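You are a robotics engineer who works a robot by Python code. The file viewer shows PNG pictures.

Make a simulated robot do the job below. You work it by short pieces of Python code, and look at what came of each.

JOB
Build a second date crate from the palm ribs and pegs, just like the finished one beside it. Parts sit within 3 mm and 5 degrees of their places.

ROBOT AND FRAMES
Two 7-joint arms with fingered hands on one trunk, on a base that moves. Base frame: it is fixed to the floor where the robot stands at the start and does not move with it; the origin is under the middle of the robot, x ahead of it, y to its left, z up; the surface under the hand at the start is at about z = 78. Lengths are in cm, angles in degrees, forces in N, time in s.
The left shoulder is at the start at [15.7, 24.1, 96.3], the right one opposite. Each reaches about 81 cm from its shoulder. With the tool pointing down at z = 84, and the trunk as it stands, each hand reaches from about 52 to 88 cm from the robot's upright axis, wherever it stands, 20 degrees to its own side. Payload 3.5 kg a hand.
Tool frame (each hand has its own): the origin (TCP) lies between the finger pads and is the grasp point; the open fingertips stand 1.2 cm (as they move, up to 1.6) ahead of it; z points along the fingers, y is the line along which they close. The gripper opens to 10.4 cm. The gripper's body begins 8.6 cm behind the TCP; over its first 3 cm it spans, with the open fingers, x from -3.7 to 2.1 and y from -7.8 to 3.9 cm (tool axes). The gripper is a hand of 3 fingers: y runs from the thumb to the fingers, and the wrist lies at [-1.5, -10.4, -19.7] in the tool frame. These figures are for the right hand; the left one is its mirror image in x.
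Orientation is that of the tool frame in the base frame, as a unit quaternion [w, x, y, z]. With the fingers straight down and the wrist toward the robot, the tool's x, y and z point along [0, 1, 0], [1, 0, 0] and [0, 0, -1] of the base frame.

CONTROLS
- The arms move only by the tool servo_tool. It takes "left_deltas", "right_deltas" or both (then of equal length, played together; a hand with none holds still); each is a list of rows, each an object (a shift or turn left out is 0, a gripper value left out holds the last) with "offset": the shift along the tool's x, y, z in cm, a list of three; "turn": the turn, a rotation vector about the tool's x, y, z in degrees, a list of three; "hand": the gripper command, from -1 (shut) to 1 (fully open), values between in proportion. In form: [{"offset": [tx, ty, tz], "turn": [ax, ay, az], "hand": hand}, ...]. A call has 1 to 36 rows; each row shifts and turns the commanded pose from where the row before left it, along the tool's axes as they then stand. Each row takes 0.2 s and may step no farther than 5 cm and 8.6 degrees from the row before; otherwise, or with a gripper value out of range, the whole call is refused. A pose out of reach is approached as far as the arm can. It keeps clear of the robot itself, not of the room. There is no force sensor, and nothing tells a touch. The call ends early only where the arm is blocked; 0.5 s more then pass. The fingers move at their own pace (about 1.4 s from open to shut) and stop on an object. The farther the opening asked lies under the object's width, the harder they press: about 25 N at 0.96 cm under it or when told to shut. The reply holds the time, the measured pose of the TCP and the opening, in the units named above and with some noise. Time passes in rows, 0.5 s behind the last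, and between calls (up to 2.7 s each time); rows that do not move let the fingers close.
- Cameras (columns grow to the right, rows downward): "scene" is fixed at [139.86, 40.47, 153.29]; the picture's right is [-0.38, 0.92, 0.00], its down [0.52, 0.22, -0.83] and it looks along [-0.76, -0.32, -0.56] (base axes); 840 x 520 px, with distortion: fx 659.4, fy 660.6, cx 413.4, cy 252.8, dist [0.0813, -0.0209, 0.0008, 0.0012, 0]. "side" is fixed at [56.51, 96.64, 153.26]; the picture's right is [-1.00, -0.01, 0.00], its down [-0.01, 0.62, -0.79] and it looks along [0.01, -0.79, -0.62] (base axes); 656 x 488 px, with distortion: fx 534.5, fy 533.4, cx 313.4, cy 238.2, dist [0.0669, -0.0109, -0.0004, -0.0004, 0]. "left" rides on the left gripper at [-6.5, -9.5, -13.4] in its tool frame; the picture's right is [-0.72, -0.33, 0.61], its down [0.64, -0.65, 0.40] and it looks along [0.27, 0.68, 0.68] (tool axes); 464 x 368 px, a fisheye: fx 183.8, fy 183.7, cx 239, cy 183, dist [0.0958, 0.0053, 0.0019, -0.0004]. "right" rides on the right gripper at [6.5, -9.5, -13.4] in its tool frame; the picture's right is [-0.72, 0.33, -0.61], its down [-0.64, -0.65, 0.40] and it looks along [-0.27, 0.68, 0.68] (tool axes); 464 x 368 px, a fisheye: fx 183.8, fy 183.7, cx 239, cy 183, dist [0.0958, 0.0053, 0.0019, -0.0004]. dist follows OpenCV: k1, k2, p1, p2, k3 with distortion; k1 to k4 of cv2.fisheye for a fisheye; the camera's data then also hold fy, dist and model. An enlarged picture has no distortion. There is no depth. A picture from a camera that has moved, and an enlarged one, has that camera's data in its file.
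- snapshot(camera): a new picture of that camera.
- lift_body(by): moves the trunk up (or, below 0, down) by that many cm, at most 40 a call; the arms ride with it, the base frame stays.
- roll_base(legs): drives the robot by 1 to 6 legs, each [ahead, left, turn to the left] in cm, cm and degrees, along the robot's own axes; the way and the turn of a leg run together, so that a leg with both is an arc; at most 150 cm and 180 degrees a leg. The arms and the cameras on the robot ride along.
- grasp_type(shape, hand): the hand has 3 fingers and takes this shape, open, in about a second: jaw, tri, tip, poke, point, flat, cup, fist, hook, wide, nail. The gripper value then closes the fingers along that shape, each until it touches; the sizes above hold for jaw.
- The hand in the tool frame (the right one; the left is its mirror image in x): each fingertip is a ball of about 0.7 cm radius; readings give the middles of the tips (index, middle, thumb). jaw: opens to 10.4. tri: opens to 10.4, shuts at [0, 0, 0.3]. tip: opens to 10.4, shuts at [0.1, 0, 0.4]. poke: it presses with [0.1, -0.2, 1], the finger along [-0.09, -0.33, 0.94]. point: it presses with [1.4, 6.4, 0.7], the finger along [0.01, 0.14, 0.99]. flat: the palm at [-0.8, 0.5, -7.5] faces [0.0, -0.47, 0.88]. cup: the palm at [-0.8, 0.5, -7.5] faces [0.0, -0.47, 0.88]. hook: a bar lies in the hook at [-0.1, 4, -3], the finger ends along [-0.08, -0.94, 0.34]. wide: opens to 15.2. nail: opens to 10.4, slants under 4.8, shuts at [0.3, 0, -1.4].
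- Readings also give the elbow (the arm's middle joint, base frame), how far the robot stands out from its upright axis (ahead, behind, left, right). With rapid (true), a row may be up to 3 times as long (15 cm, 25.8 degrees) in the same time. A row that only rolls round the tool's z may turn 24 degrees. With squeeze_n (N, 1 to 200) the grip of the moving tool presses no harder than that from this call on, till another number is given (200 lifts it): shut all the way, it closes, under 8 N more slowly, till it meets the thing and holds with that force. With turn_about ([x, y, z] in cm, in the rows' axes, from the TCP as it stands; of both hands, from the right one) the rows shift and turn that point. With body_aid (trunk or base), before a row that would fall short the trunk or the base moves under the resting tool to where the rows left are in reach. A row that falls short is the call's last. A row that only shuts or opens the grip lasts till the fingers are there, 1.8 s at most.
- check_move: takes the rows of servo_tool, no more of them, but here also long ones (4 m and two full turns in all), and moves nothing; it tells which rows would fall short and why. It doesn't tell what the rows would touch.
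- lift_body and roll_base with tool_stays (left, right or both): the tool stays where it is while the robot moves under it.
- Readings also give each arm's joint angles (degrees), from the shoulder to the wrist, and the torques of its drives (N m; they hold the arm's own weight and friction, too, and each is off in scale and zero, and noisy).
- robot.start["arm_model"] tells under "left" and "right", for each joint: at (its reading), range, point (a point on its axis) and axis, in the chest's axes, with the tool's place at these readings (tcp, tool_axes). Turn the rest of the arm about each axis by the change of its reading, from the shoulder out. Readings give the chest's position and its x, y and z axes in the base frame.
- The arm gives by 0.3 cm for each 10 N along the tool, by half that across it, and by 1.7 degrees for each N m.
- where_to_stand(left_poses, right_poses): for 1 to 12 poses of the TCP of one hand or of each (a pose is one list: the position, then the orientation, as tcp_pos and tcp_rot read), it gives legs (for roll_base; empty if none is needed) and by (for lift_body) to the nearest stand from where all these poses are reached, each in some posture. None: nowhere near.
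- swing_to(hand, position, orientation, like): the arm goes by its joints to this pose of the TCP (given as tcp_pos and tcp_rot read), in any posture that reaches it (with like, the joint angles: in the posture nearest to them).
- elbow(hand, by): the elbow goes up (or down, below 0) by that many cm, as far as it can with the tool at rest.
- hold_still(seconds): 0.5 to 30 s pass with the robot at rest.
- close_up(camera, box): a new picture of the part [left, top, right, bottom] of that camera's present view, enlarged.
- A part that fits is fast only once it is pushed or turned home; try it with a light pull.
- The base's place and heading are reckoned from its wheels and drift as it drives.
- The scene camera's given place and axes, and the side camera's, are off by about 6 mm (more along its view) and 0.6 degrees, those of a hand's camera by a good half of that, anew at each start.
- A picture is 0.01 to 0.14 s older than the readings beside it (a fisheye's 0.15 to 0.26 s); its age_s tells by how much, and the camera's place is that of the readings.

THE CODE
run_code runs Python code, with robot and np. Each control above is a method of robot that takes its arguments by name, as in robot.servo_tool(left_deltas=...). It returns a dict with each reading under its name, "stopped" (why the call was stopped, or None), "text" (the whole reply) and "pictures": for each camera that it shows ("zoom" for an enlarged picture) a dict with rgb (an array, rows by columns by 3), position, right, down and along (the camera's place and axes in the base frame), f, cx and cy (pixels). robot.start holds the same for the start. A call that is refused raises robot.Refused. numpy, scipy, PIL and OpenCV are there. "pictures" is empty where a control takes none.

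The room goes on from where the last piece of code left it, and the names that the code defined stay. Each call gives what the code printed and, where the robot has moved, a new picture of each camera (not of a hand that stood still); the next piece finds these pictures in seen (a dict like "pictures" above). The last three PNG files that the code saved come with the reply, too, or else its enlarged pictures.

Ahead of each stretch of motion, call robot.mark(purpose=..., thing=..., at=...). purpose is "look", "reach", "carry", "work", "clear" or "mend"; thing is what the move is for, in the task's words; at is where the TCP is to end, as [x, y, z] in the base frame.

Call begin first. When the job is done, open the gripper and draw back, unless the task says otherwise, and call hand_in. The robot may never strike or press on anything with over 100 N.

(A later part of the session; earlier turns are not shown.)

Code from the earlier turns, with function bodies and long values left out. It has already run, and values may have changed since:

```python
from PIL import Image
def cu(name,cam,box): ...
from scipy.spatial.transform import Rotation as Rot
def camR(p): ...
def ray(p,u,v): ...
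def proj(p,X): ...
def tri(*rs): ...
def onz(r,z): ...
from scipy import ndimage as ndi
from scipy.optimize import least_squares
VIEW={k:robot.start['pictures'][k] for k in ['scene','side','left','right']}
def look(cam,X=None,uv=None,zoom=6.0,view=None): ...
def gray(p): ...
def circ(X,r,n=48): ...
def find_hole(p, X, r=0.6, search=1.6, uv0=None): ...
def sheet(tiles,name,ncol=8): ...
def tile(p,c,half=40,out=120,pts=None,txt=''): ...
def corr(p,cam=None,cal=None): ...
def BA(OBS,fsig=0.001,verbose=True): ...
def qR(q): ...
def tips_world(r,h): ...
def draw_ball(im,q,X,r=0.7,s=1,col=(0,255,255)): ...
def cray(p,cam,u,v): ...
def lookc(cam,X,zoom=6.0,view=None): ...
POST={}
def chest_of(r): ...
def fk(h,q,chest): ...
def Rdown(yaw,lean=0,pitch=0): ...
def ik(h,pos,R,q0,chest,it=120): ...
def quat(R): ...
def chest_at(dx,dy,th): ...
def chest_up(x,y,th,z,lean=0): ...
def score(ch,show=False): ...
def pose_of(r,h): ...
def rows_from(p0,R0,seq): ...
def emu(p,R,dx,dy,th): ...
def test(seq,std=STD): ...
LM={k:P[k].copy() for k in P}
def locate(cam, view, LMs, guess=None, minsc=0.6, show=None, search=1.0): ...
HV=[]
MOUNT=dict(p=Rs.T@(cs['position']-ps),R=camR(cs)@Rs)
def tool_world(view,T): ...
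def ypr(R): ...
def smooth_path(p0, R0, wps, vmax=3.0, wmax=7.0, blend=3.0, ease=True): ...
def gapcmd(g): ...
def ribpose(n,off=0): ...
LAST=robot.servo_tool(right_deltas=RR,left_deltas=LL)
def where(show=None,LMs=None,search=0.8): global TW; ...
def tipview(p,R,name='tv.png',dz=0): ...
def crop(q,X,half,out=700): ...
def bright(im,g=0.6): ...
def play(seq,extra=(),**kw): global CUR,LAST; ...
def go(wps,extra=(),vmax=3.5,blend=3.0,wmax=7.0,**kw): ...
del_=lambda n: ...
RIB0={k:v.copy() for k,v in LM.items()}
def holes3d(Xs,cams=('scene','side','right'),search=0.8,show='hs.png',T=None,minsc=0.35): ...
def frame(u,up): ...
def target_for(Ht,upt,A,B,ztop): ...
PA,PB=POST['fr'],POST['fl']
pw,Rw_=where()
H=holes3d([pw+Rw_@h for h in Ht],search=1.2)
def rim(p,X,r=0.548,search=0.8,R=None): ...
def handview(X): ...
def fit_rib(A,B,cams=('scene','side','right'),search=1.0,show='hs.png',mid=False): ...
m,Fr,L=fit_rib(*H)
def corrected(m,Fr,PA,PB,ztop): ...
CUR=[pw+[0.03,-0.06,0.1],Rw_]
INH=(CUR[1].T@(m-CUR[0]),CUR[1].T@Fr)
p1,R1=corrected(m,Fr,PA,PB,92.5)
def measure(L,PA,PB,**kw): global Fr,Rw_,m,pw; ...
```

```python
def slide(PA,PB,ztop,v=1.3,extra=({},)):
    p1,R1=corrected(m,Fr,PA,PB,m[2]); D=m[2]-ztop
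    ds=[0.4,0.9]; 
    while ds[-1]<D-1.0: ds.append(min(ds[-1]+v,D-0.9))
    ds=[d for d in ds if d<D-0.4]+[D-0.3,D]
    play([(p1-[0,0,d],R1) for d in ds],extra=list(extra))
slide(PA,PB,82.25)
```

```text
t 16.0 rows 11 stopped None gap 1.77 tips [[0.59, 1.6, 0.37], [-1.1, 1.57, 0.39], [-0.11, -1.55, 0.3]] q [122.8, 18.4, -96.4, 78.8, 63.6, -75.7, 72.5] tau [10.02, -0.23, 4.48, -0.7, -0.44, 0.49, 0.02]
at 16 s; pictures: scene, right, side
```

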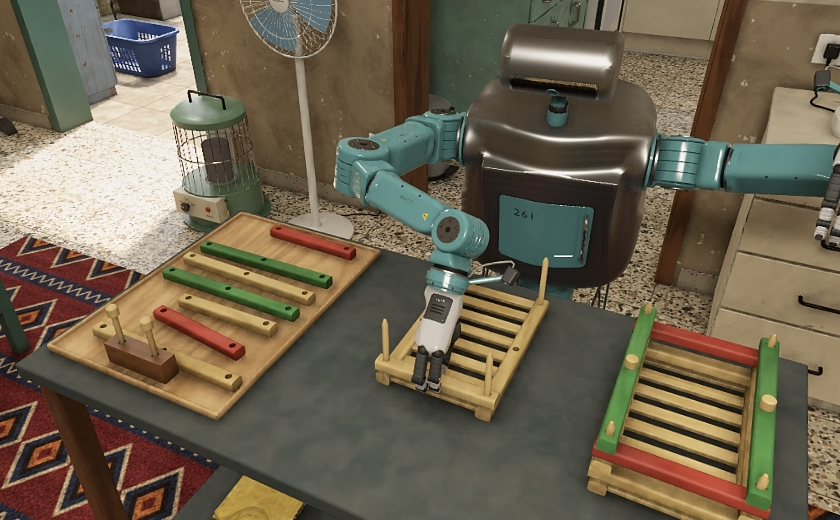

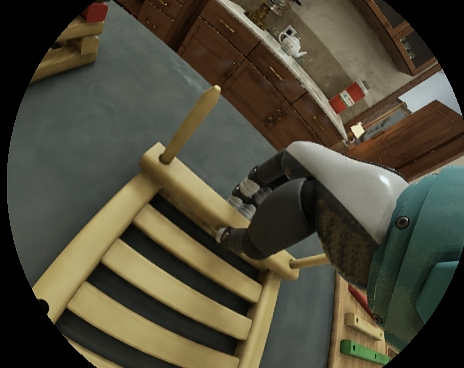

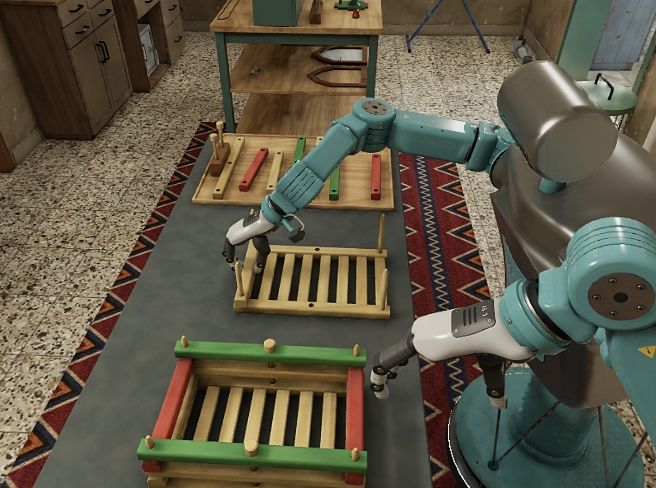

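```python
def posts_now(POST,zs=(86.5,89.0),show='posts.png'):
    # re-measure the post tips in the fixed cameras by matching the silhouettes of the top 1.5 cm
    tiles=[];out={}
    for k,X in POST.items():
        for cam in('scene','side'):
            q=lookc(cam,X); tiles.append(tile(q,proj(q,X-[0,0,0.7])[0],half=50,out=200,pts=proj(q,circ(X,0.21,8)),txt=k))
    sheet(tiles,show,8)
hb=holes3d([RIB0['hole_r'],RIB0['hole_l']],cams=('scene','side'))
print([h-RIB0[k] for h,k in zip(hb,['hole_r','hole_l']) if h is not None])
pw,Rw_=where(); print('rib top by hand',pw+Rw_@INH[0])
posts_now(POST)
e2=lookc('scene',[71,14,82],zoom=4.5); Image.fromarray(e2['rgb']).save('pb.png')
```

```text
hole [57.165  6.662 80.216] single ['side']
hole [58.225 23.599 80.222] [0.002, 0.002] ['scene', 'side']
[array([0.006, 0.011, 0.   ]), array([-0.024,  0.018,  0.006])]
right 1 holes; cam shift/rot [ 0.109 -0.094  0.273 -0.206 -0.036  0.07 ] sd [1.168 1.922 1.305 1.643 1.959 1.678] rms px 0.0
world [71.126 14.783 81.763] [-2.968 -0.761 -1.238] | cmd [71.04  14.385 81.706] [-2.961 -0.475 -0.998] | reading [71.12 14.7  81.46] [-2.917 -0.519 -1.283]
rib top by hand [71.178 14.668 82.312]
at 16 s; pictures: hs.png, posts.png, pb.png
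```

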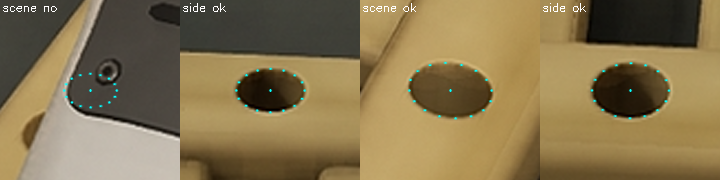

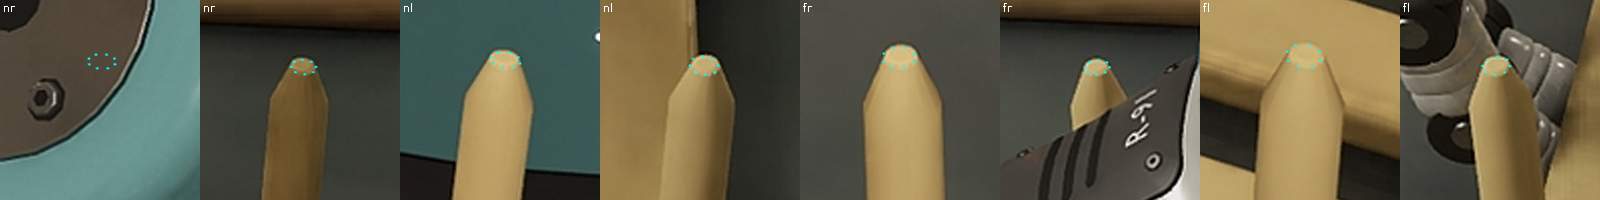

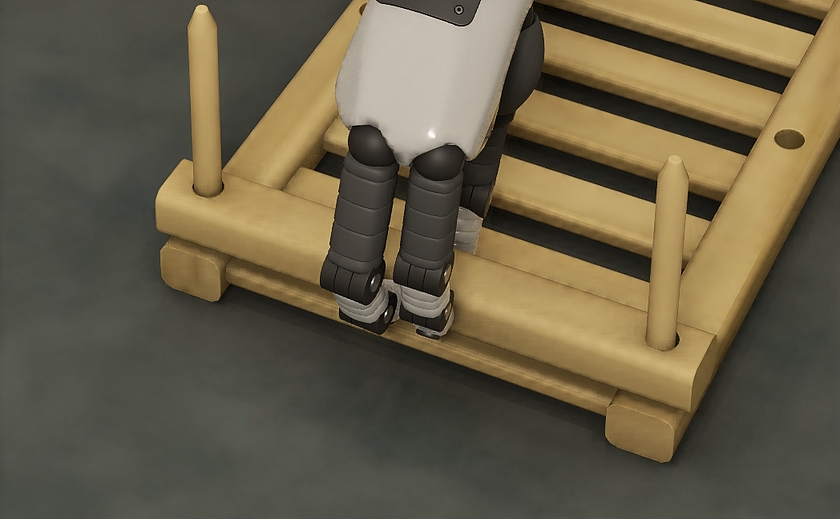

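```python
GO=gapcmd(3.3)
def release_and_reach(n,thing,last,off=0,via=(),zpre=83.8,zup=94.0,dx=-0.05,hand=None):
    global TGT
    hand=GO if hand is None else hand
    robot.mark(purpose='clear',thing=last,at=[round(float(CUR[0][0]),1),round(float(CUR[0][1]),1),zup])
    play([],extra=[{'hand':hand}])
    c,y=ribpose(n,off); TGT=(c+[dx,0,0],y)
    robot.mark(purpose='reach',thing=thing,at=[round(float(c[0]),1),round(float(c[1]),1),80.3])
    top=np.r_[CUR[0][:2],max(zup,CUR[0][2]+4)]
    wps=[(top,CUR[1])]+list(via)+[(np.r_[TGT[0][:2]+[0,1.5],91],Rdown(y)),(np.r_[TGT[0][:2],zpre],Rdown(y))]
    go(wps,vmax=4.0,blend=3.5,wmax=7.5,extra=[{}])
release_and_reach('ps2','second plain short palm rib','plain short palm rib',via=[(np.array([70,0,95.]),Rdown(-3))],zup=95)
pw,Rw_=where()
```

```text
t 17.2 rows 1 stopped None gap 3.27 tips [[0.66, 2.26, 0.41], [-1.08, 2.37, 0.36], [-0.06, -2.5, 0.28]] q [122.8, 18.4, -96.4, 78.8, 63.6, -75.6, 72.3] tau [10.21, 0.24, 4.51, -1.17, -0.37, 0.42, 0.09]
t 21.4 rows 19 stopped None gap 3.31 tips [[0.66, 2.26, 0.41], [-1.08, 2.37, 0.36], [-0.06, -2.5, 0.28]] q [123.2, 70.6, -90.5, 82.2, 79.3, -64.7, 21.1] tau [6.68, -3.25, 4.72, -0.16, 0.06, 0.94, 0.07]
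right 9 holes; cam shift/rot [ 0.128 -0.354  0.269 -0.076 -0.127  0.018] sd [0.013 0.014 0.013 0.041 0.046 0.016] rms px 0.18
world [ 68.551 -26.216  83.776] [-2.693 -0.212 -0.261] | cmd [ 68.43  -26.278  83.8  ] [-3.021  0.    -0.   ] | reading [ 68.65 -25.86  83.67] [-2.676 -0.087 -0.241]
at 21 s; pictures: scene, right, side, 317_zoom.png, 318_zoom.png, 319_zoom.png
```

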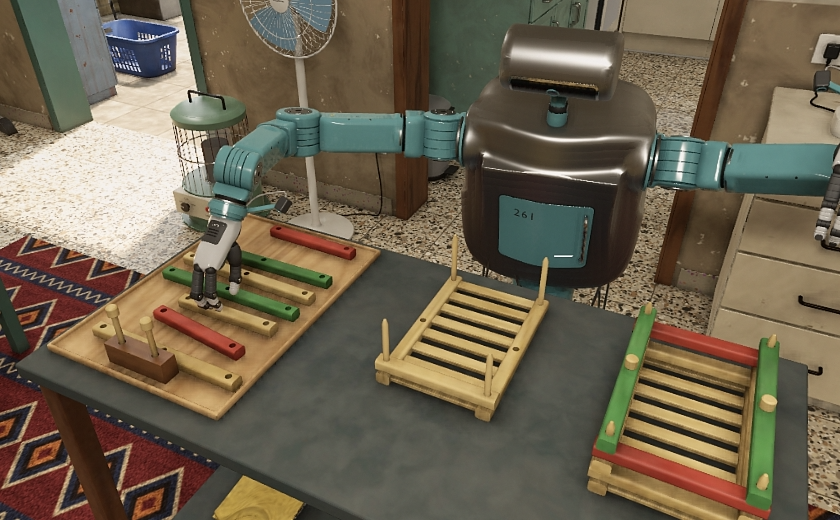

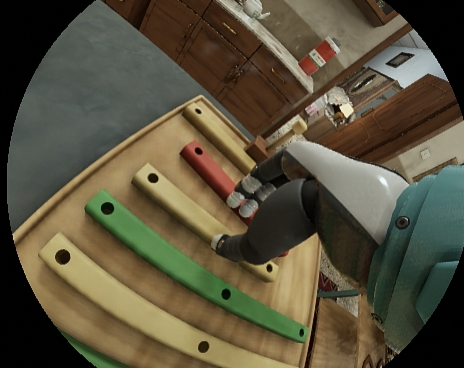

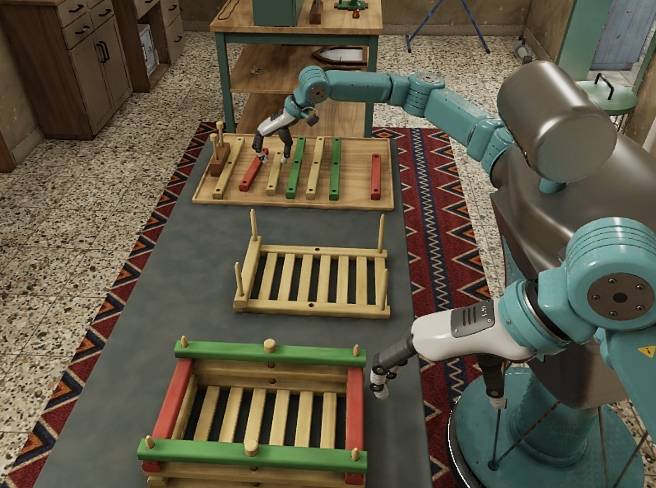

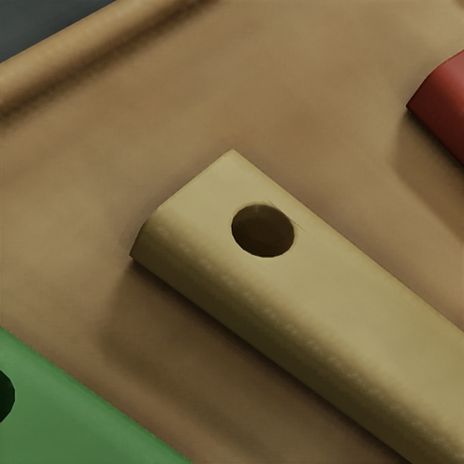

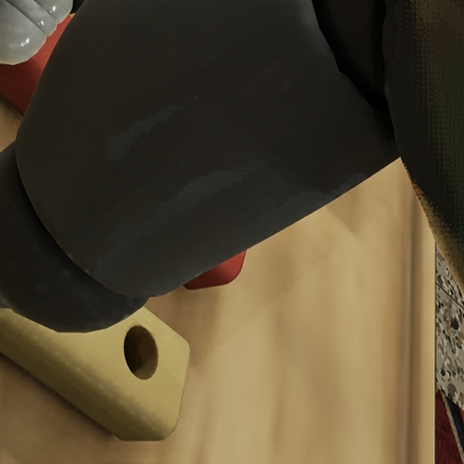

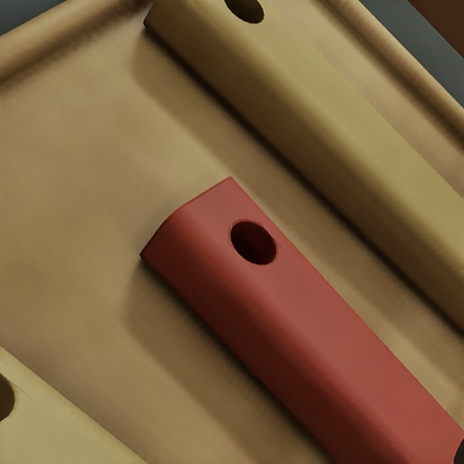

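```python
INH0=(np.array([-0.1,0.04,-0.52]),INH[1].copy())
def grasp(n,z=80.3,hand=None,**kw):
    global CUR
    CUR=[pw,Rw_]; c,y=TGT
    play([(np.r_[c[:2],zz],Rdown(y)) for zz in np.interp([0.2,0.5,0.77,0.93,1],[0,1],[pw[2],z])],extra=[{'hand':-1}],**kw)
    del_(n)
    return 1.4<LAST['right_finger_gap']<2.6
def hover_pose(PA,PB,ztop=92.85):
    d=np.array(PB)-PA; d[2]=0; R=frame(d,np.array([0,0,1.]))@INH[1].T; mt=(np.array(PA)+PB)/2; mt[2]=ztop
    return mt-R@INH[0],R
def chk(wps,vmax=4.0,blend=4,wmax=7.5):
    t=robot.check_move(right_deltas=rows_from(*CUR,smooth_path(*CUR,wps,vmax=vmax,blend=blend,wmax=wmax)))['text']
    print(t.split('\n')[0][:600]); return t.startswith('every row is in reach')
ok=grasp('ps2')
INH=INH0; PA,PB=POST['nr'],POST['nl']; L=16.97
pt,Rt=hover_pose(PA,PB); print(pt,ypr(Rt))
wps=[(CUR[0]+[0,0,6],CUR[1]),(np.array([60,-12,94]),Rt),(pt+[2.0,-2,1.4],Rt),(pt,Rt)]
if ok and chk(wps):
    robot.mark(purpose='carry',thing='second plain short palm rib',at=[round(pt[0],1),round(pt[1],1),81.7])
    go(wps,vmax=4,blend=3.5,extra=[{}])
```

```text
t 23.8 rows 6 stopped None gap 2.04 tips [[0.52, 1.51, 0.42], [-1.07, 1.67, 0.4], [-0.01, -1.75, 0.17]] q [119.1, 71.4, -91.3, 83.3, 78.1, -60.7, 22.9] tau [6.79, -1.2, 5.01, 0.81, -0.04, 1.05, 0.13]
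[44.228 16.07  92.329] [-2.664 -0.514 -1.149]
every row is in reach
t 27.7 rows 18 stopped None gap 1.76 tips [[0.52, 1.51, 0.42], [-1.07, 1.67, 0.4], [0.07, -1.7, 0.16]] q [145.1, 20.3, -83.8, 125.5, 90.0, -101.3, 110.8] tau [6.05, 0.71, 3.53, -4.14, -0.52, -0.08, 0.05]
at 28 s; pictures: scene, right, side
```

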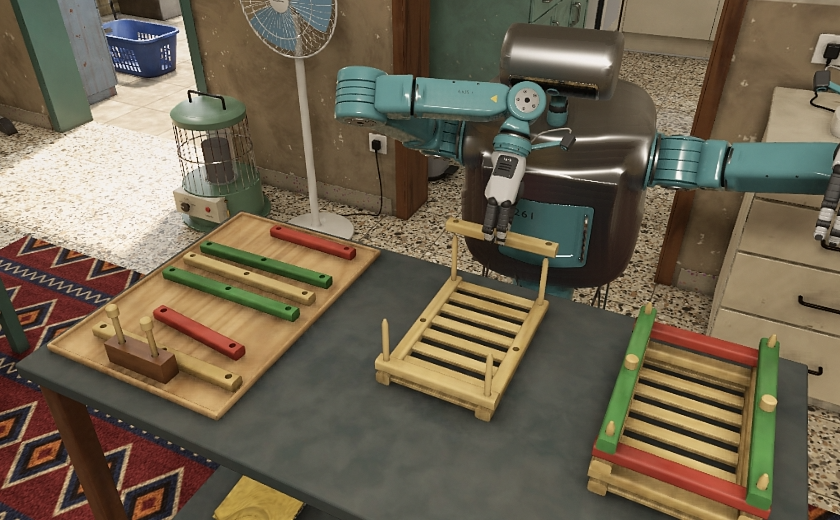

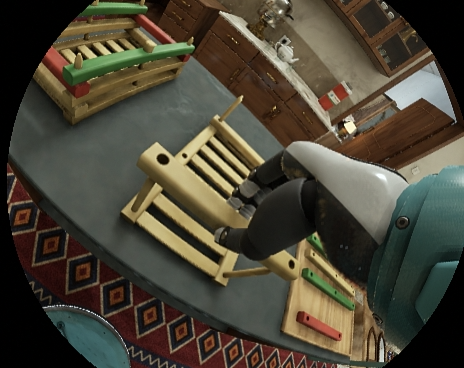

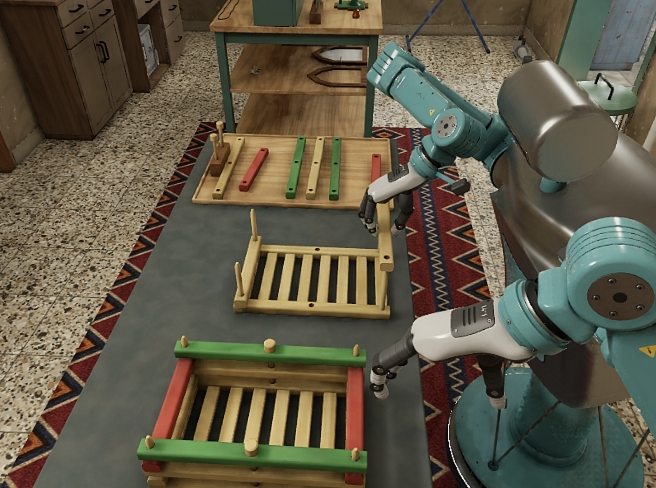

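```python
PRI=np.array([0.13,-0.38,0.2,-0.02,-0.08,0.04]); PSD=np.array([.1,.1,.1,.07,.07,.05])
def locate(cam,view,LMs,guess=None,minsc=0.6,show=None,search=1.0):
    def tw(q,Rw,t):
        q=dict(q); q['position']=Rw@q['position']+t
        for a in('right','down','along'): q[a]=Rw@q[a]
        return q
    c0=corr(view,cam)['position']
    def T(x):
        Rw=Rot.from_rotvec(np.radians(x[3:])).as_matrix(); return Rw,c0+x[:3]-Rw@c0
    Rg,tg=T(PRI); v=tw(corr(view,cam),Rg,tg); obs=[]
    for k,X in LMs.items():
        if (X-v['position'])@v['along']<0.45*np.linalg.norm(X-v['position']): continue
        uv=proj(v,X)[0]
        if not(12<uv[0]<452 and 12<uv[1]<356): continue
        q0=corr(look(cam,uv=uv,view=view),cam); q=tw(q0,Rg,tg)
        c,r,rms,sc=find_hole(q,X,r=0.548,search=search)
        if rms<0.6 and sc>minsc and abs(r-0.548)<0.03: obs.append((k,q0,c))
    def f(x):
        Rw,t=T(x); return np.concatenate([(proj(tw(q,Rw,t),LMs[k])[0]-c)/0.3 for k,q,c in obs]+[(x-PRI)/PSD])
    o=least_squares(f,PRI.copy(),loss='soft_l1'); sd=np.sqrt(np.diag(np.linalg.inv(o.jac.T@o.jac)))
    print(cam,len(obs),'holes; cam shift/rot',o.x,'sd',sd[:3],'rms px',round(0.3*np.sqrt(np.mean(o.fun[:-6]**2)),2) if obs else None)
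    return T(o.x),[(k,{a:b for a,b in q.items() if a!='rgb'},c) for k,q,c in obs]
measure(L,PA,PB); posts_now(POST)
```

```text
right 10 holes; cam shift/rot [ 0.157 -0.431  0.105 -0.105 -0.167 -0.043] sd [0.034 0.022 0.029] rms px 0.18
world [44.532 16.023 92.633] [-2.972 -0.557 -0.889] | cmd [44.228 16.07  92.329] [-2.664 -0.514 -1.149] | reading [44.52 16.35 92.49] [-2.755 -0.505 -0.798]
views [(-1, 'scene'), (-1, 'right'), (1, 'scene'), (1, 'side'), (1, 'right')] rms 0.16 handcam off [-0.062 -0.003 -0.009] bias [0.1  0.13 0.13 0.1  0.16]
 A [43.904  7.616 93.21 ] B [44.873 24.558 93.113] slope -0.33 roll -0.85 sd [0.003 0.002 0.003 0.017 0.233 0.009]
err A [0.206 0.122 3.071] err B [0.067 0.106 2.94 ] in hand [ 0.051 -0.138 -0.531] [-1.111 -0.274 -0.772]
at 28 s; pictures: hs.png, posts.png
```

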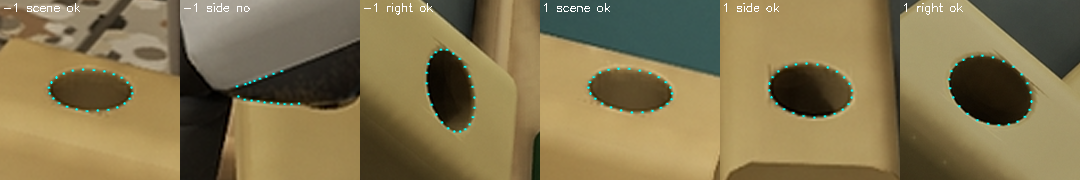

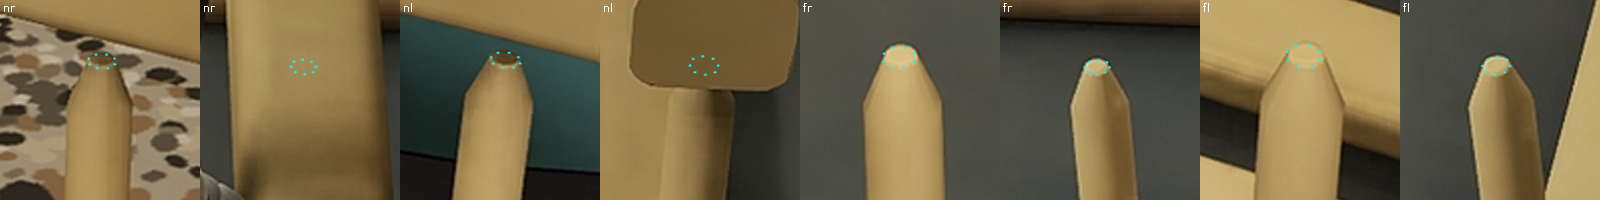

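```python
def slide(PA,PB,ztop,v=1.3,extra=({},)):
    global CUR,INH
    CUR=[pw.copy(),Rw_.copy()]; INH=(Rw_.T@(m-pw),Rw_.T@Fr)
    p1,R1=corrected(m,Fr,PA,PB,m[2]); D=m[2]-ztop; gap=m[2]-2-90.15
    ds=[max(0,gap-0.45),gap-0.1,gap+0.35,gap+0.9,gap+1.7]
    while ds[-1]+v<D-0.7: ds.append(ds[-1]+v)
    ds=[d for d in ds if d<D-0.6]+[D-0.4,D]
    seq=[(p1-[0,0,d],R1) for d in ds]
    t=robot.check_move(right_deltas=rows_from(*CUR,seq))['text']
    if not t.startswith('every row is in reach'): print(t); return
    play(seq,extra=list(extra))
slide(PA,PB,82.25)
```

```text
t 30.4 rows 13 stopped None gap 1.73 tips [[0.52, 1.51, 0.42], [-1.07, 1.67, 0.4], [-0.04, -1.62, 0.33]] q [134.6, 18.0, -95.6, 134.2, 74.9, -97.1, 123.3] tau [7.07, 0.1, 3.84, -1.71, -0.43, -0.32, 0.11]
at 30 s; pictures: scene, right, side
```

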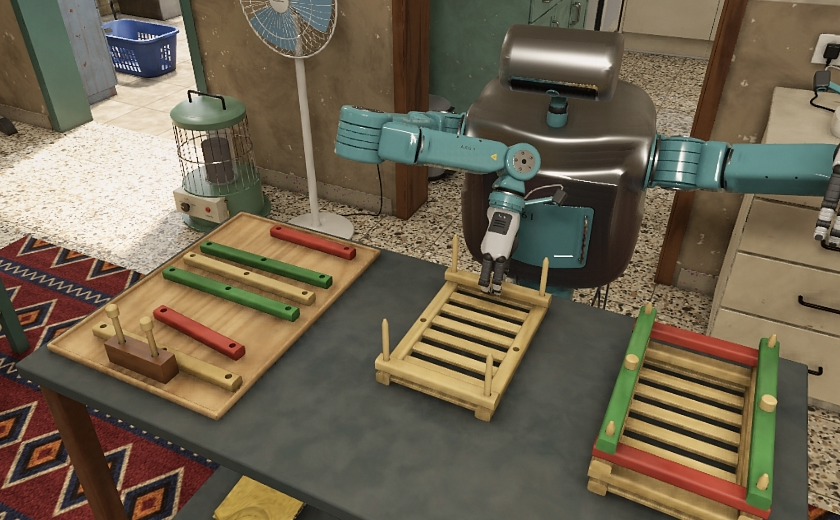

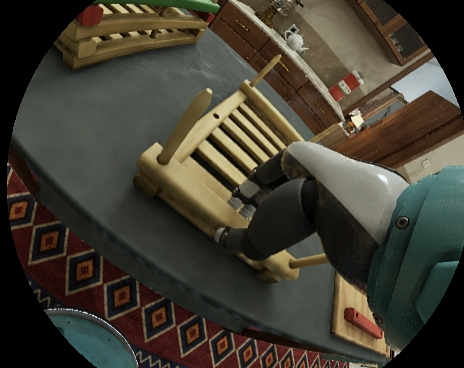

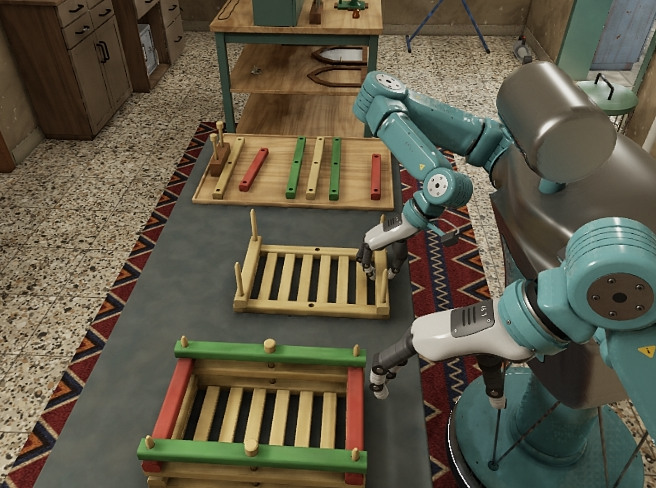

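```python
pw,Rw_=where(); print('rib top by hand',pw+Rw_@INH[0])
posts_now(POST)
e2=lookc('scene',[44,16,82],zoom=5); Image.fromarray(e2['rgb']).save('pb.png')
e1=lookc('side',[48,20,83],zoom=6); Image.fromarray(e1['rgb']).save('pa.png')
```

```text
right 1 holes; cam shift/rot [ 0.216 -0.54   0.472 -0.031 -0.109  0.031] sd [0.149 0.029 0.109] rms px 0.02
world [44.425 15.927 81.971] [-3.299  0.062 -0.038] | cmd [44.388 15.912 81.719] [-3.438 -0.182 -0.054] | reading [44.33 16.38 81.62] [-3.324  0.     0.   ]
rib top by hand [44.289 15.985 82.502]
at 30 s; pictures: posts.png, pb.png, pa.png
```

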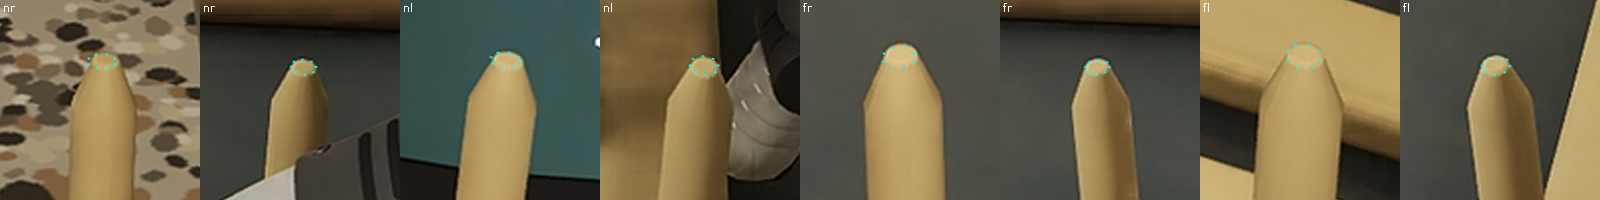

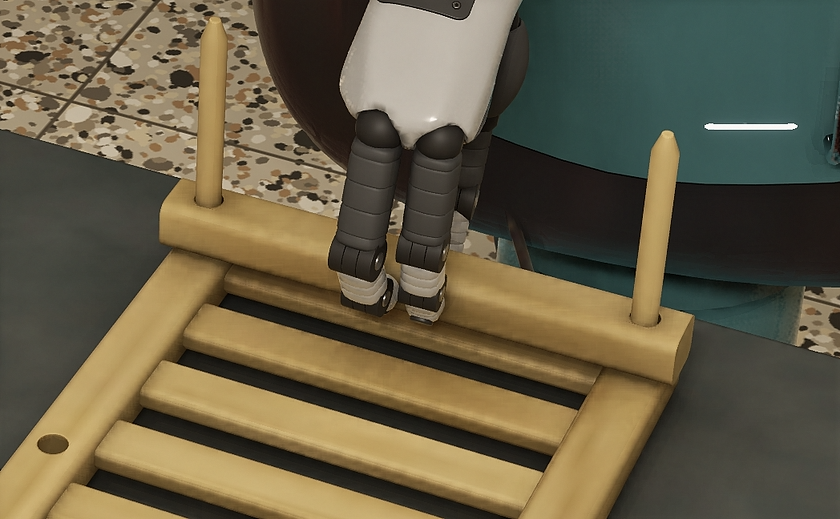

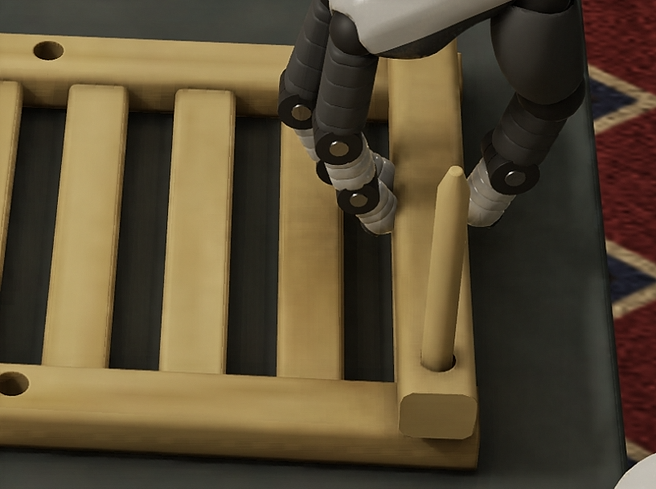

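```python
release_and_reach('pl1','long plain palm rib','second plain short palm rib',via=[(np.array([50,2,95.]),Rdown(-4))],zup=94.5,dx=-0.08)
pw,Rw_=where()
def base_update(zh=80.216):
    global POST
    hb=holes3d([LM['hole_r'],LM['hole_l']],cams=('scene','side'),show=None)
    return hb
hb=base_update(); print([h-RIB0[k] for h,k in zip(hb,['hole_r','hole_l']) if h is not None])
posts_now(POST)
```

```text
t 31.6 rows 1 stopped None gap 3.17 tips [[0.64, 2.34, 0.38], [-1.12, 2.28, 0.4], [-0.02, -2.5, 0.31]] q [134.6, 18.0, -95.5, 134.2, 75.0, -97.1, 123.2] tau [6.99, 0.78, 3.85, -1.89, -0.38, -0.34, 0.08]
t 35.8 rows 20 stopped None gap 3.19 tips [[0.64, 2.34, 0.38], [-1.1, 2.44, 0.36], [-0.02, -2.5, 0.31]] q [119.5, 91.9, -83.9, 105.0, 78.7, -68.5, 24.1] tau [3.75, -1.63, 4.9, 0.55, -0.01, 0.95, 0.05]
right 11 holes; cam shift/rot [ 0.155 -0.321  0.332 -0.003 -0.068  0.05 ] sd [0.007 0.012 0.01 ] rms px 0.63
world [ 57.616 -29.356  83.716] [-4.602  0.108  0.086] | cmd [ 57.62 -29.52  83.8 ] [-5.012 -0.     0.   ] | reading [ 57.71 -29.07  83.41] [-4.374  0.168  0.156]
hole [57.147  6.689 80.211] [0.003, 0.003] ['scene', 'side']
hole [58.247 23.623 80.224] [0.002, 0.002] ['scene', 'side']
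[array([-0.012,  0.038, -0.005]), array([-0.003,  0.042,  0.008])]
at 36 s; pictures: scene, right, side, posts.png
```

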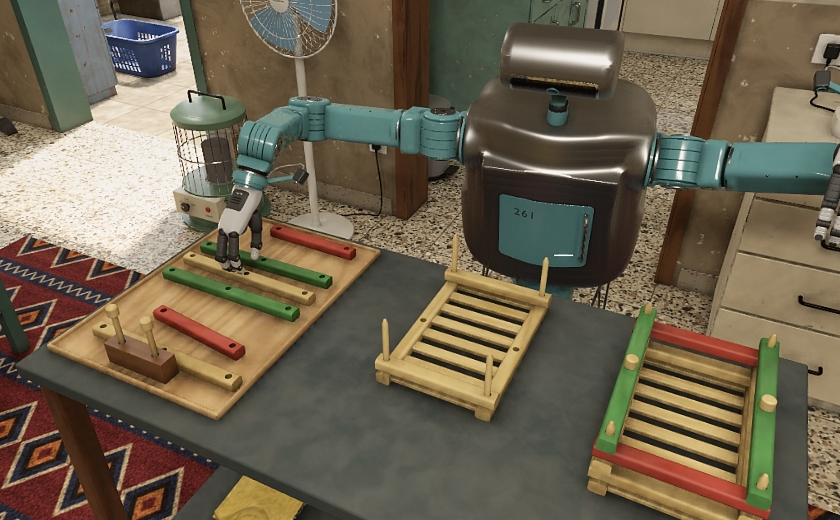

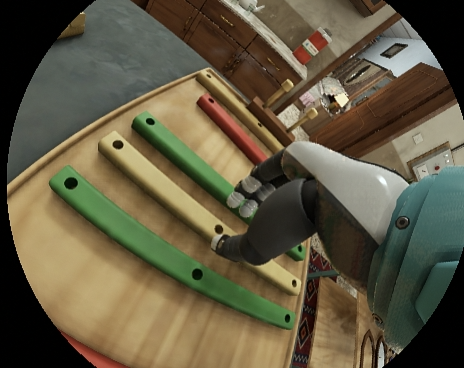

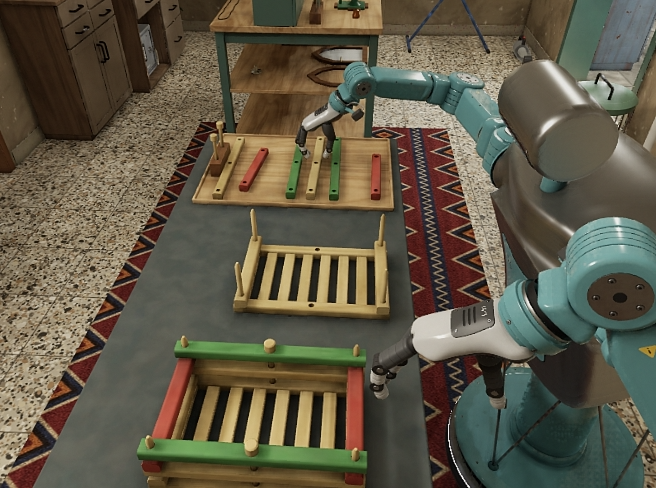

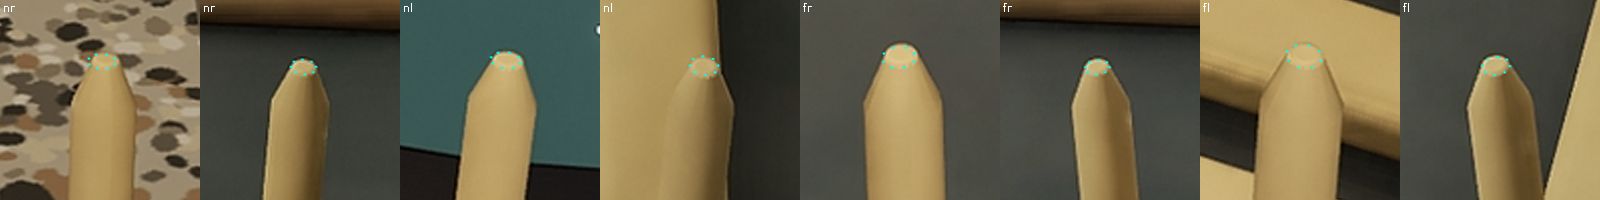

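```python
def post_lat(q,X,rng=0.35):
    im=ndi.gaussian_filter(q['rgb'].astype(float),(0.8,0.8,0))
    d=X-q['position']; n=np.array([-d[1],d[0],0]); n/=np.linalg.norm(n)
    zs=np.linspace(-1.7,-0.95,12); ts=np.arange(-1.0,1.0001,0.005)
    Pts=X+zs[:,None,None]*np.array([0,0,1.])+ts[None,:,None]*n
    uv=proj(q,Pts.reshape(-1,3)).reshape(len(zs),len(ts),2)
    v=np.stack([ndi.map_coordinates(im[...,c],[uv[...,1],uv[...,0]],order=1,mode='nearest') for c in range(3)],-1)
    g=np.linalg.norm(ndi.gaussian_filter1d(v,3,axis=1,order=1),axis=-1); g=np.median(g,0)
    best=(0,0,0)
    for r_ in np.arange(0.47,0.515,0.005):
        os=np.arange(-rng,rng,0.005); s=np.sqrt(np.interp(os-r_,ts,g)*np.interp(os+r_,ts,g)); i=s.argmax()
        if s[i]>best[0]: best=(s[i],os[i],r_)
    return n,best
POST0={k:v.copy() for k,v in POST.items()}
c0_=(RIB0['hole_r']+RIB0['hole_l'])/2; ey=(RIB0['hole_l']-RIB0['hole_r']); ey[2]=0; ey/=np.linalg.norm(ey); ex=np.array([ey[1],-ey[0],0])
BASE=np.r_[c0_[:2],np.degrees(np.arctan2(ex[1],ex[0]))]
LOC={'nr':(-13.472,-8.485),'nl':(-13.472,8.485),'fr':(13.472,-8.485),'fl':(13.472,8.485),'hole_r':(0,-8.485),'hole_l':(0,8.485)}
def bpt(k,z,B=None):
    B=BASE if B is None else B; a=np.radians(B[2]); x,y=LOC[k]
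    return np.array([B[0]+x*np.cos(a)-y*np.sin(a),B[1]+x*np.sin(a)+y*np.cos(a),z])
def track_base(rng=0.35):
    global BASE,POST
    ob=[]
    for k in('nr','nl','fr','fl'):
        X=bpt(k,90.15)
        for cam in('scene','side'):
            n,(s,o,r_)=post_lat(lookc(cam,X),X,rng)
            if s>0.5: ob.append((k,cam,n,n@X+o,round(s,1)))
    f=lambda B:np.r_[[(n@bpt(k,90.15,B)-v)/0.015 for k,cam,n,v,s in ob],(B-BASE)/0.5]
    o=least_squares(f,BASE,loss='cauchy'); print('base',o.x,'moved',o.x-BASE,[(a[0],a[1],a[4],round(e*0.015,2)) for a,e in zip(ob,o.fun)])
    BASE=o.x; POST={k:bpt(k,90.15) for k in('nr','nl','fr','fl')}
    for k in('hole_r','hole_l'):
        if k in LM: LM[k]=bpt(k,LM[k][2])
print(BASE); track_base()
def tray_check():
    for k in [k for k in LM if not k.startswith('hole')]:
        ds=[]
        for cam in('scene','side'):
            q=lookc(cam,LM[k]); c,r,rms,sc=find_hole(q,LM[k],r=0.548,search=0.8)
            if rms<0.5 and sc>0.5 and abs(r-0.548)<0.03: ds.append(onz(ray(q,*c),80.8)-LM[k])
        if ds and np.abs(np.mean(ds,0)).max()>0.025: print(k,'moved',np.array(ds)[:,:2].ravel()); LM[k]=LM[k]+np.mean(ds,0)
tray_check()
```

```text
[57.705 15.116 -3.684]
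base [57.69  15.144 -3.717] moved [-0.015  0.028 -0.033] [('nr', 'scene', np.float64(2.6), np.float64(-0.01)), ('nr', 'side', np.float64(4.2), np.float64(-0.0)), ('nl', 'scene', np.float64(8.1), np.float64(0.0)), ('nl', 'side', np.float64(1.2), np.float64(-0.01)), ('fr', 'scene', np.float64(7.0), np.float64(0.01)), ('fr', 'side', np.float64(5.8), np.float64(0.01)), ('fl', 'scene', np.float64(12.9), np.float64(-0.0)), ('fl', 'side', np.float64(6.4), np.float64(0.0))]
g1_a moved [ 0.067 -0.003  0.035 -0.014]
g1_m moved [0.039 0.008 0.021 0.01 ]
at 36 s; pictures: 457_zoom.png, 458_zoom.png, 459_zoom.png
```

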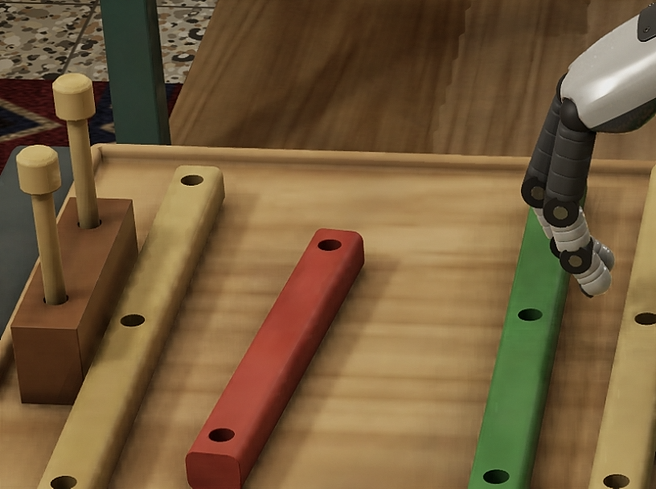

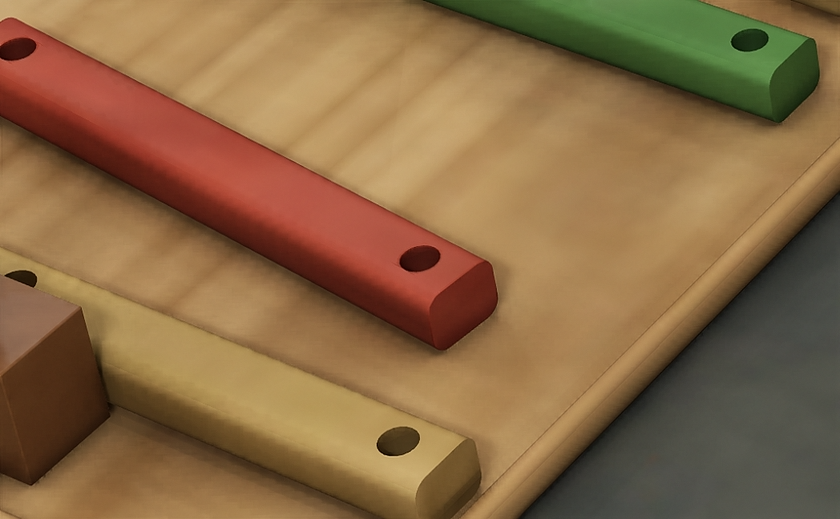

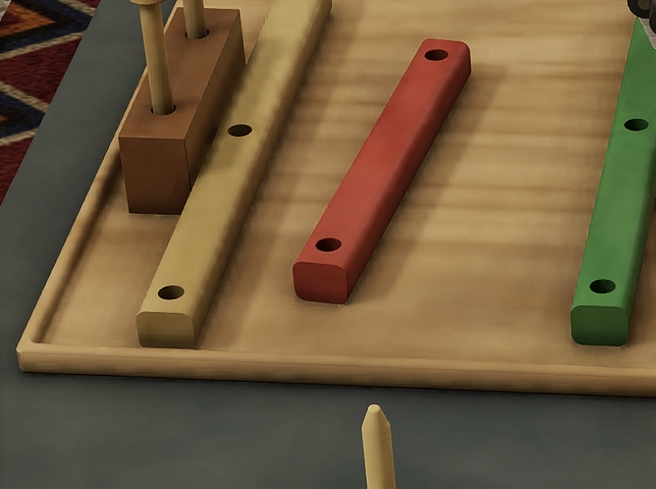

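```python
def nominal_inh(off=0,zg=80.3):
    Ft=frame(np.array([1,0.012,-0.003]),np.array([0,0.008,-1.]))
    return np.array([-off,-0.03,-(80.8-zg)-0.02]),Ft
print(INH0[1],INH[1],nominal_inh()[1])
TGT=(TGT[0]+[-0.06,0,0],TGT[1])
ok=grasp('pl1',z=80.42)
INH=nominal_inh(0,80.42); PA,PB=POST['fl'],POST['nl']; L=26.945
pt,Rt=hover_pose(PA,PB); print(pt,ypr(Rt))
wps=[(CUR[0]+[0,0,6],CUR[1]),(np.array([59,-15,94.5]),Rdown(25)),(pt+[0,-2,1.6],Rt),(pt,Rt)]
if ok and chk(wps):
    robot.mark(purpose='carry',thing='long plain palm rib',at=[round(pt[0],1),round(pt[1],1),83.8])
    go(wps,vmax=4,blend=3.5,wmax=7.5,extra=[{}])
```

```text
[[ 1.     0.019 -0.008]
 [ 0.019 -1.     0.02 ]
 [-0.008 -0.021 -1.   ]] [[ 1.     0.005 -0.003]
 [ 0.005 -1.     0.001]
 [-0.003 -0.001 -1.   ]] [[ 1.     0.012 -0.003]
 [ 0.012 -1.     0.008]
 [-0.003 -0.008 -1.   ]]
t 38.2 rows 6 stopped None gap 1.88 tips [[0.56, 1.56, 0.42], [-1.12, 1.56, 0.4], [0.03, -1.78, 0.31]] q [115.8, 93.0, -86.4, 106.2, 76.4, -62.7, 26.1] tau [3.69, -0.58, 5.05, 0.45, -0.06, 0.93, 0.09]
[58.243 23.644 92.45 ] [86.969  0.446 -0.201]
every row is in reach
t 42.4 rows 19 stopped None gap 1.63 tips [[0.51, 1.53, 0.39], [-1.12, 1.56, 0.4], [0.03, -1.78, 0.31]] q [122.1, 16.5, -74.1, 74.3, 107.6, -75.0, -21.5] tau [9.79, 0.49, 4.89, 0.34, 0.37, 1.06, 0.12]
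at 42 s; pictures: scene, right, side
```

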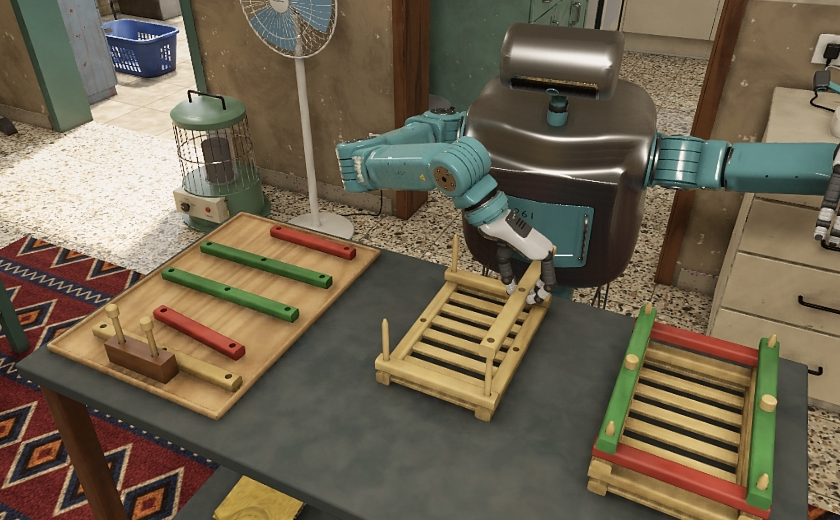

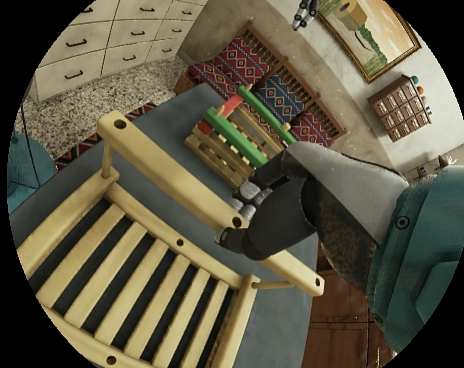

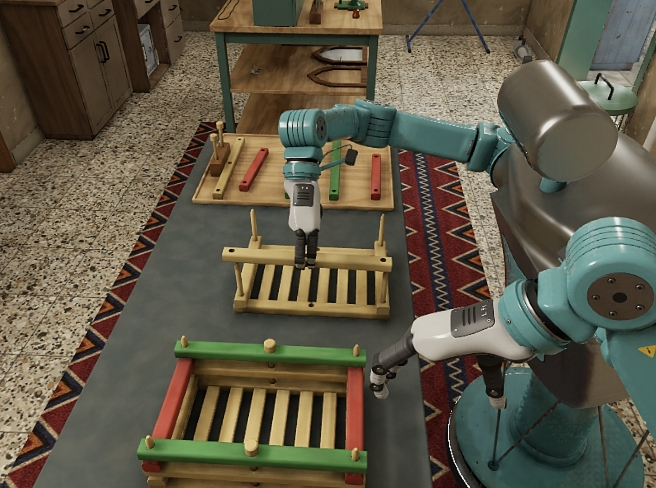

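```python
LM.pop('hole_l'); tray_check(); measure(L,PA,PB,search=1.2)
```

```text
g2_a moved [ 0.236 -0.01 ]
g2_b moved [ 0.214 -0.01 ]
g2_m moved [ 0.229 -0.014]
right 0 holes; cam shift/rot [ 0.13 -0.38  0.2  -0.02 -0.08  0.04] sd [0.1 0.1 0.1] rms px None
world [58.684 23.314 92.434] [86.686  0.541 -0.315] | cmd [58.243 23.644 92.45 ] [86.969  0.446 -0.201] | reading [58.56 23.87 92.16] [86.792  0.684 -0.134]
views [(-1, 'scene'), (-1, 'side'), (-1, 'right'), (1, 'side'), (1, 'right')] rms 0.28 handcam off [ 0.152  0.479 -0.122] bias [0.11 0.03 0.05 0.06 0.13]
 A [72.342 22.855 93.191] B [45.458 24.533 92.48 ] slope -1.51 roll 0.72 sd [0.002 0.003 0.003 0.233 0.017 0.007]
err A [0.658 0.117 3.041] err B [0.662 0.048 2.33 ] in hand [-0.196  0.395 -0.397] [ 0.838 -1.397 -0.436]
at 42 s; pictures: hs.png
```

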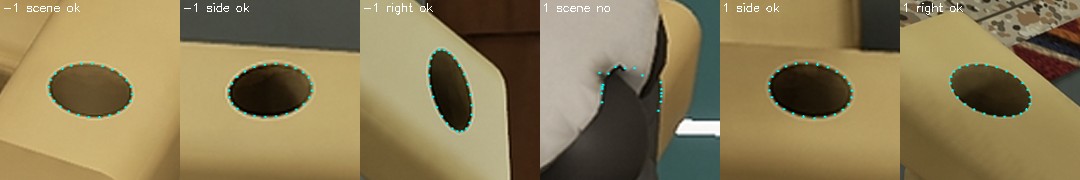

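```python
MOUNT['p']=MOUNT['p']+[-0.24,0.02,0.03]
DW=np.array([0.03,-0.06,0.17]); DT=np.array([-0.28,0.1,0])
_where=where
def where(**kw):
    global PRI
    PRI=np.r_[DW+pose_of(LAST,'right')[1]@DT,-0.03,-0.08,0.03]
    return _where(**kw)
LM['hole_l']=bpt('hole_l',80.216)
measure(L,PA,PB,search=1.2,mid=True)
_=fit_rib(m-Fr[:,0]*L/2,m+Fr[:,0]*L/2,cams=('scene','side'),mid=True,show=None)
```

```text
right 1 holes; cam shift/rot [ 0.198  0.091  0.171 -0.018 -0.063  0.035] sd [0.043 0.047 0.096] rms px 0.02
world [58.508 23.779 92.432] [86.681  0.544 -0.298] | cmd [58.243 23.644 92.45 ] [86.969  0.446 -0.201] | reading [58.56 23.87 92.16] [86.792  0.684 -0.134]
views [(-1, 'scene'), (-1, 'side'), (-1, 'right'), (0, 'scene'), (0, 'right'), (1, 'side'), (1, 'right')] rms 0.2 handcam off [ 0.083  0.012 -0.091] bias [0.12 0.02 0.06 0.12 0.25 0.01 0.16]
 A [72.336 22.854 93.191] B [45.454 24.543 92.478] slope -1.52 roll 0.80 sd [0.002 0.002 0.002 0.194 0.014 0.006]
err A [0.653 0.116 3.041] err B [0.658 0.058 2.328] in hand [-0.393 -0.054 -0.401] [ 0.915 -1.416 -0.418]
views [(-1, 'scene'), (-1, 'side'), (0, 'scene'), (1, 'side')] rms 0.13 handcam off [-0.  0.  0.] bias [0.12 0.02 0.12 0.06]
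 A [72.345 22.852 93.194] B [45.463 24.557 92.502] slope -1.47 roll 0.62 sd [0.002 0.002 0.002 0.269 0.021 0.015]
at 42 s; pictures: hs.png
```

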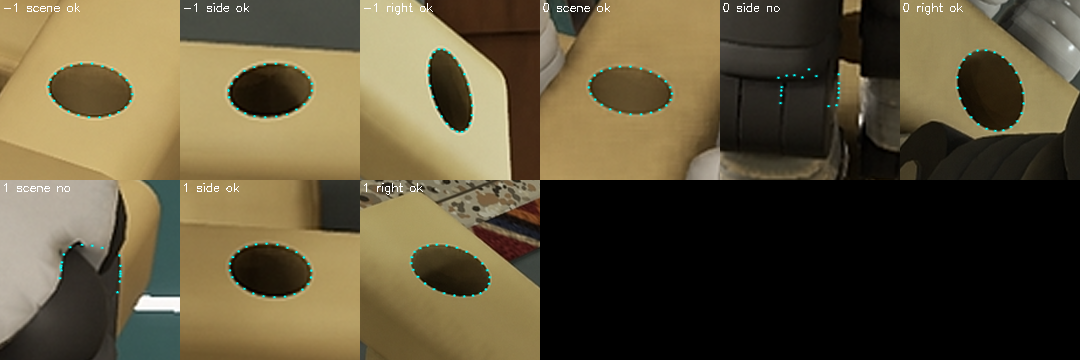

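```python
def enter(PA,PB,z=92.0):
    global CUR,INH
    CUR=[pw.copy(),Rw_.copy()]; INH=(Rw_.T@(m-pw),Rw_.T@Fr)
    p1,R1=corrected(m,Fr,PA,PB,max(92.55,m[2]-0.3)); p2,_=corrected(m,Fr,PA,PB,z)
    play([(p1,R1),((p1+p2)/2,R1),(p2,R1)],extra=[{}])
enter(PA,PB)
```

```text
t 43.3 rows 4 stopped None gap 1.63 tips [[0.51, 1.53, 0.39], [-1.12, 1.56, 0.4], [-0.12, -1.69, 0.36]] q [120.8, 17.7, -73.8, 76.6, 107.8, -74.4, -20.2] tau [9.74, -0.6, 4.55, -0.33, 0.34, 1.05, 0.08]
at 43 s; pictures: scene, right, side
```

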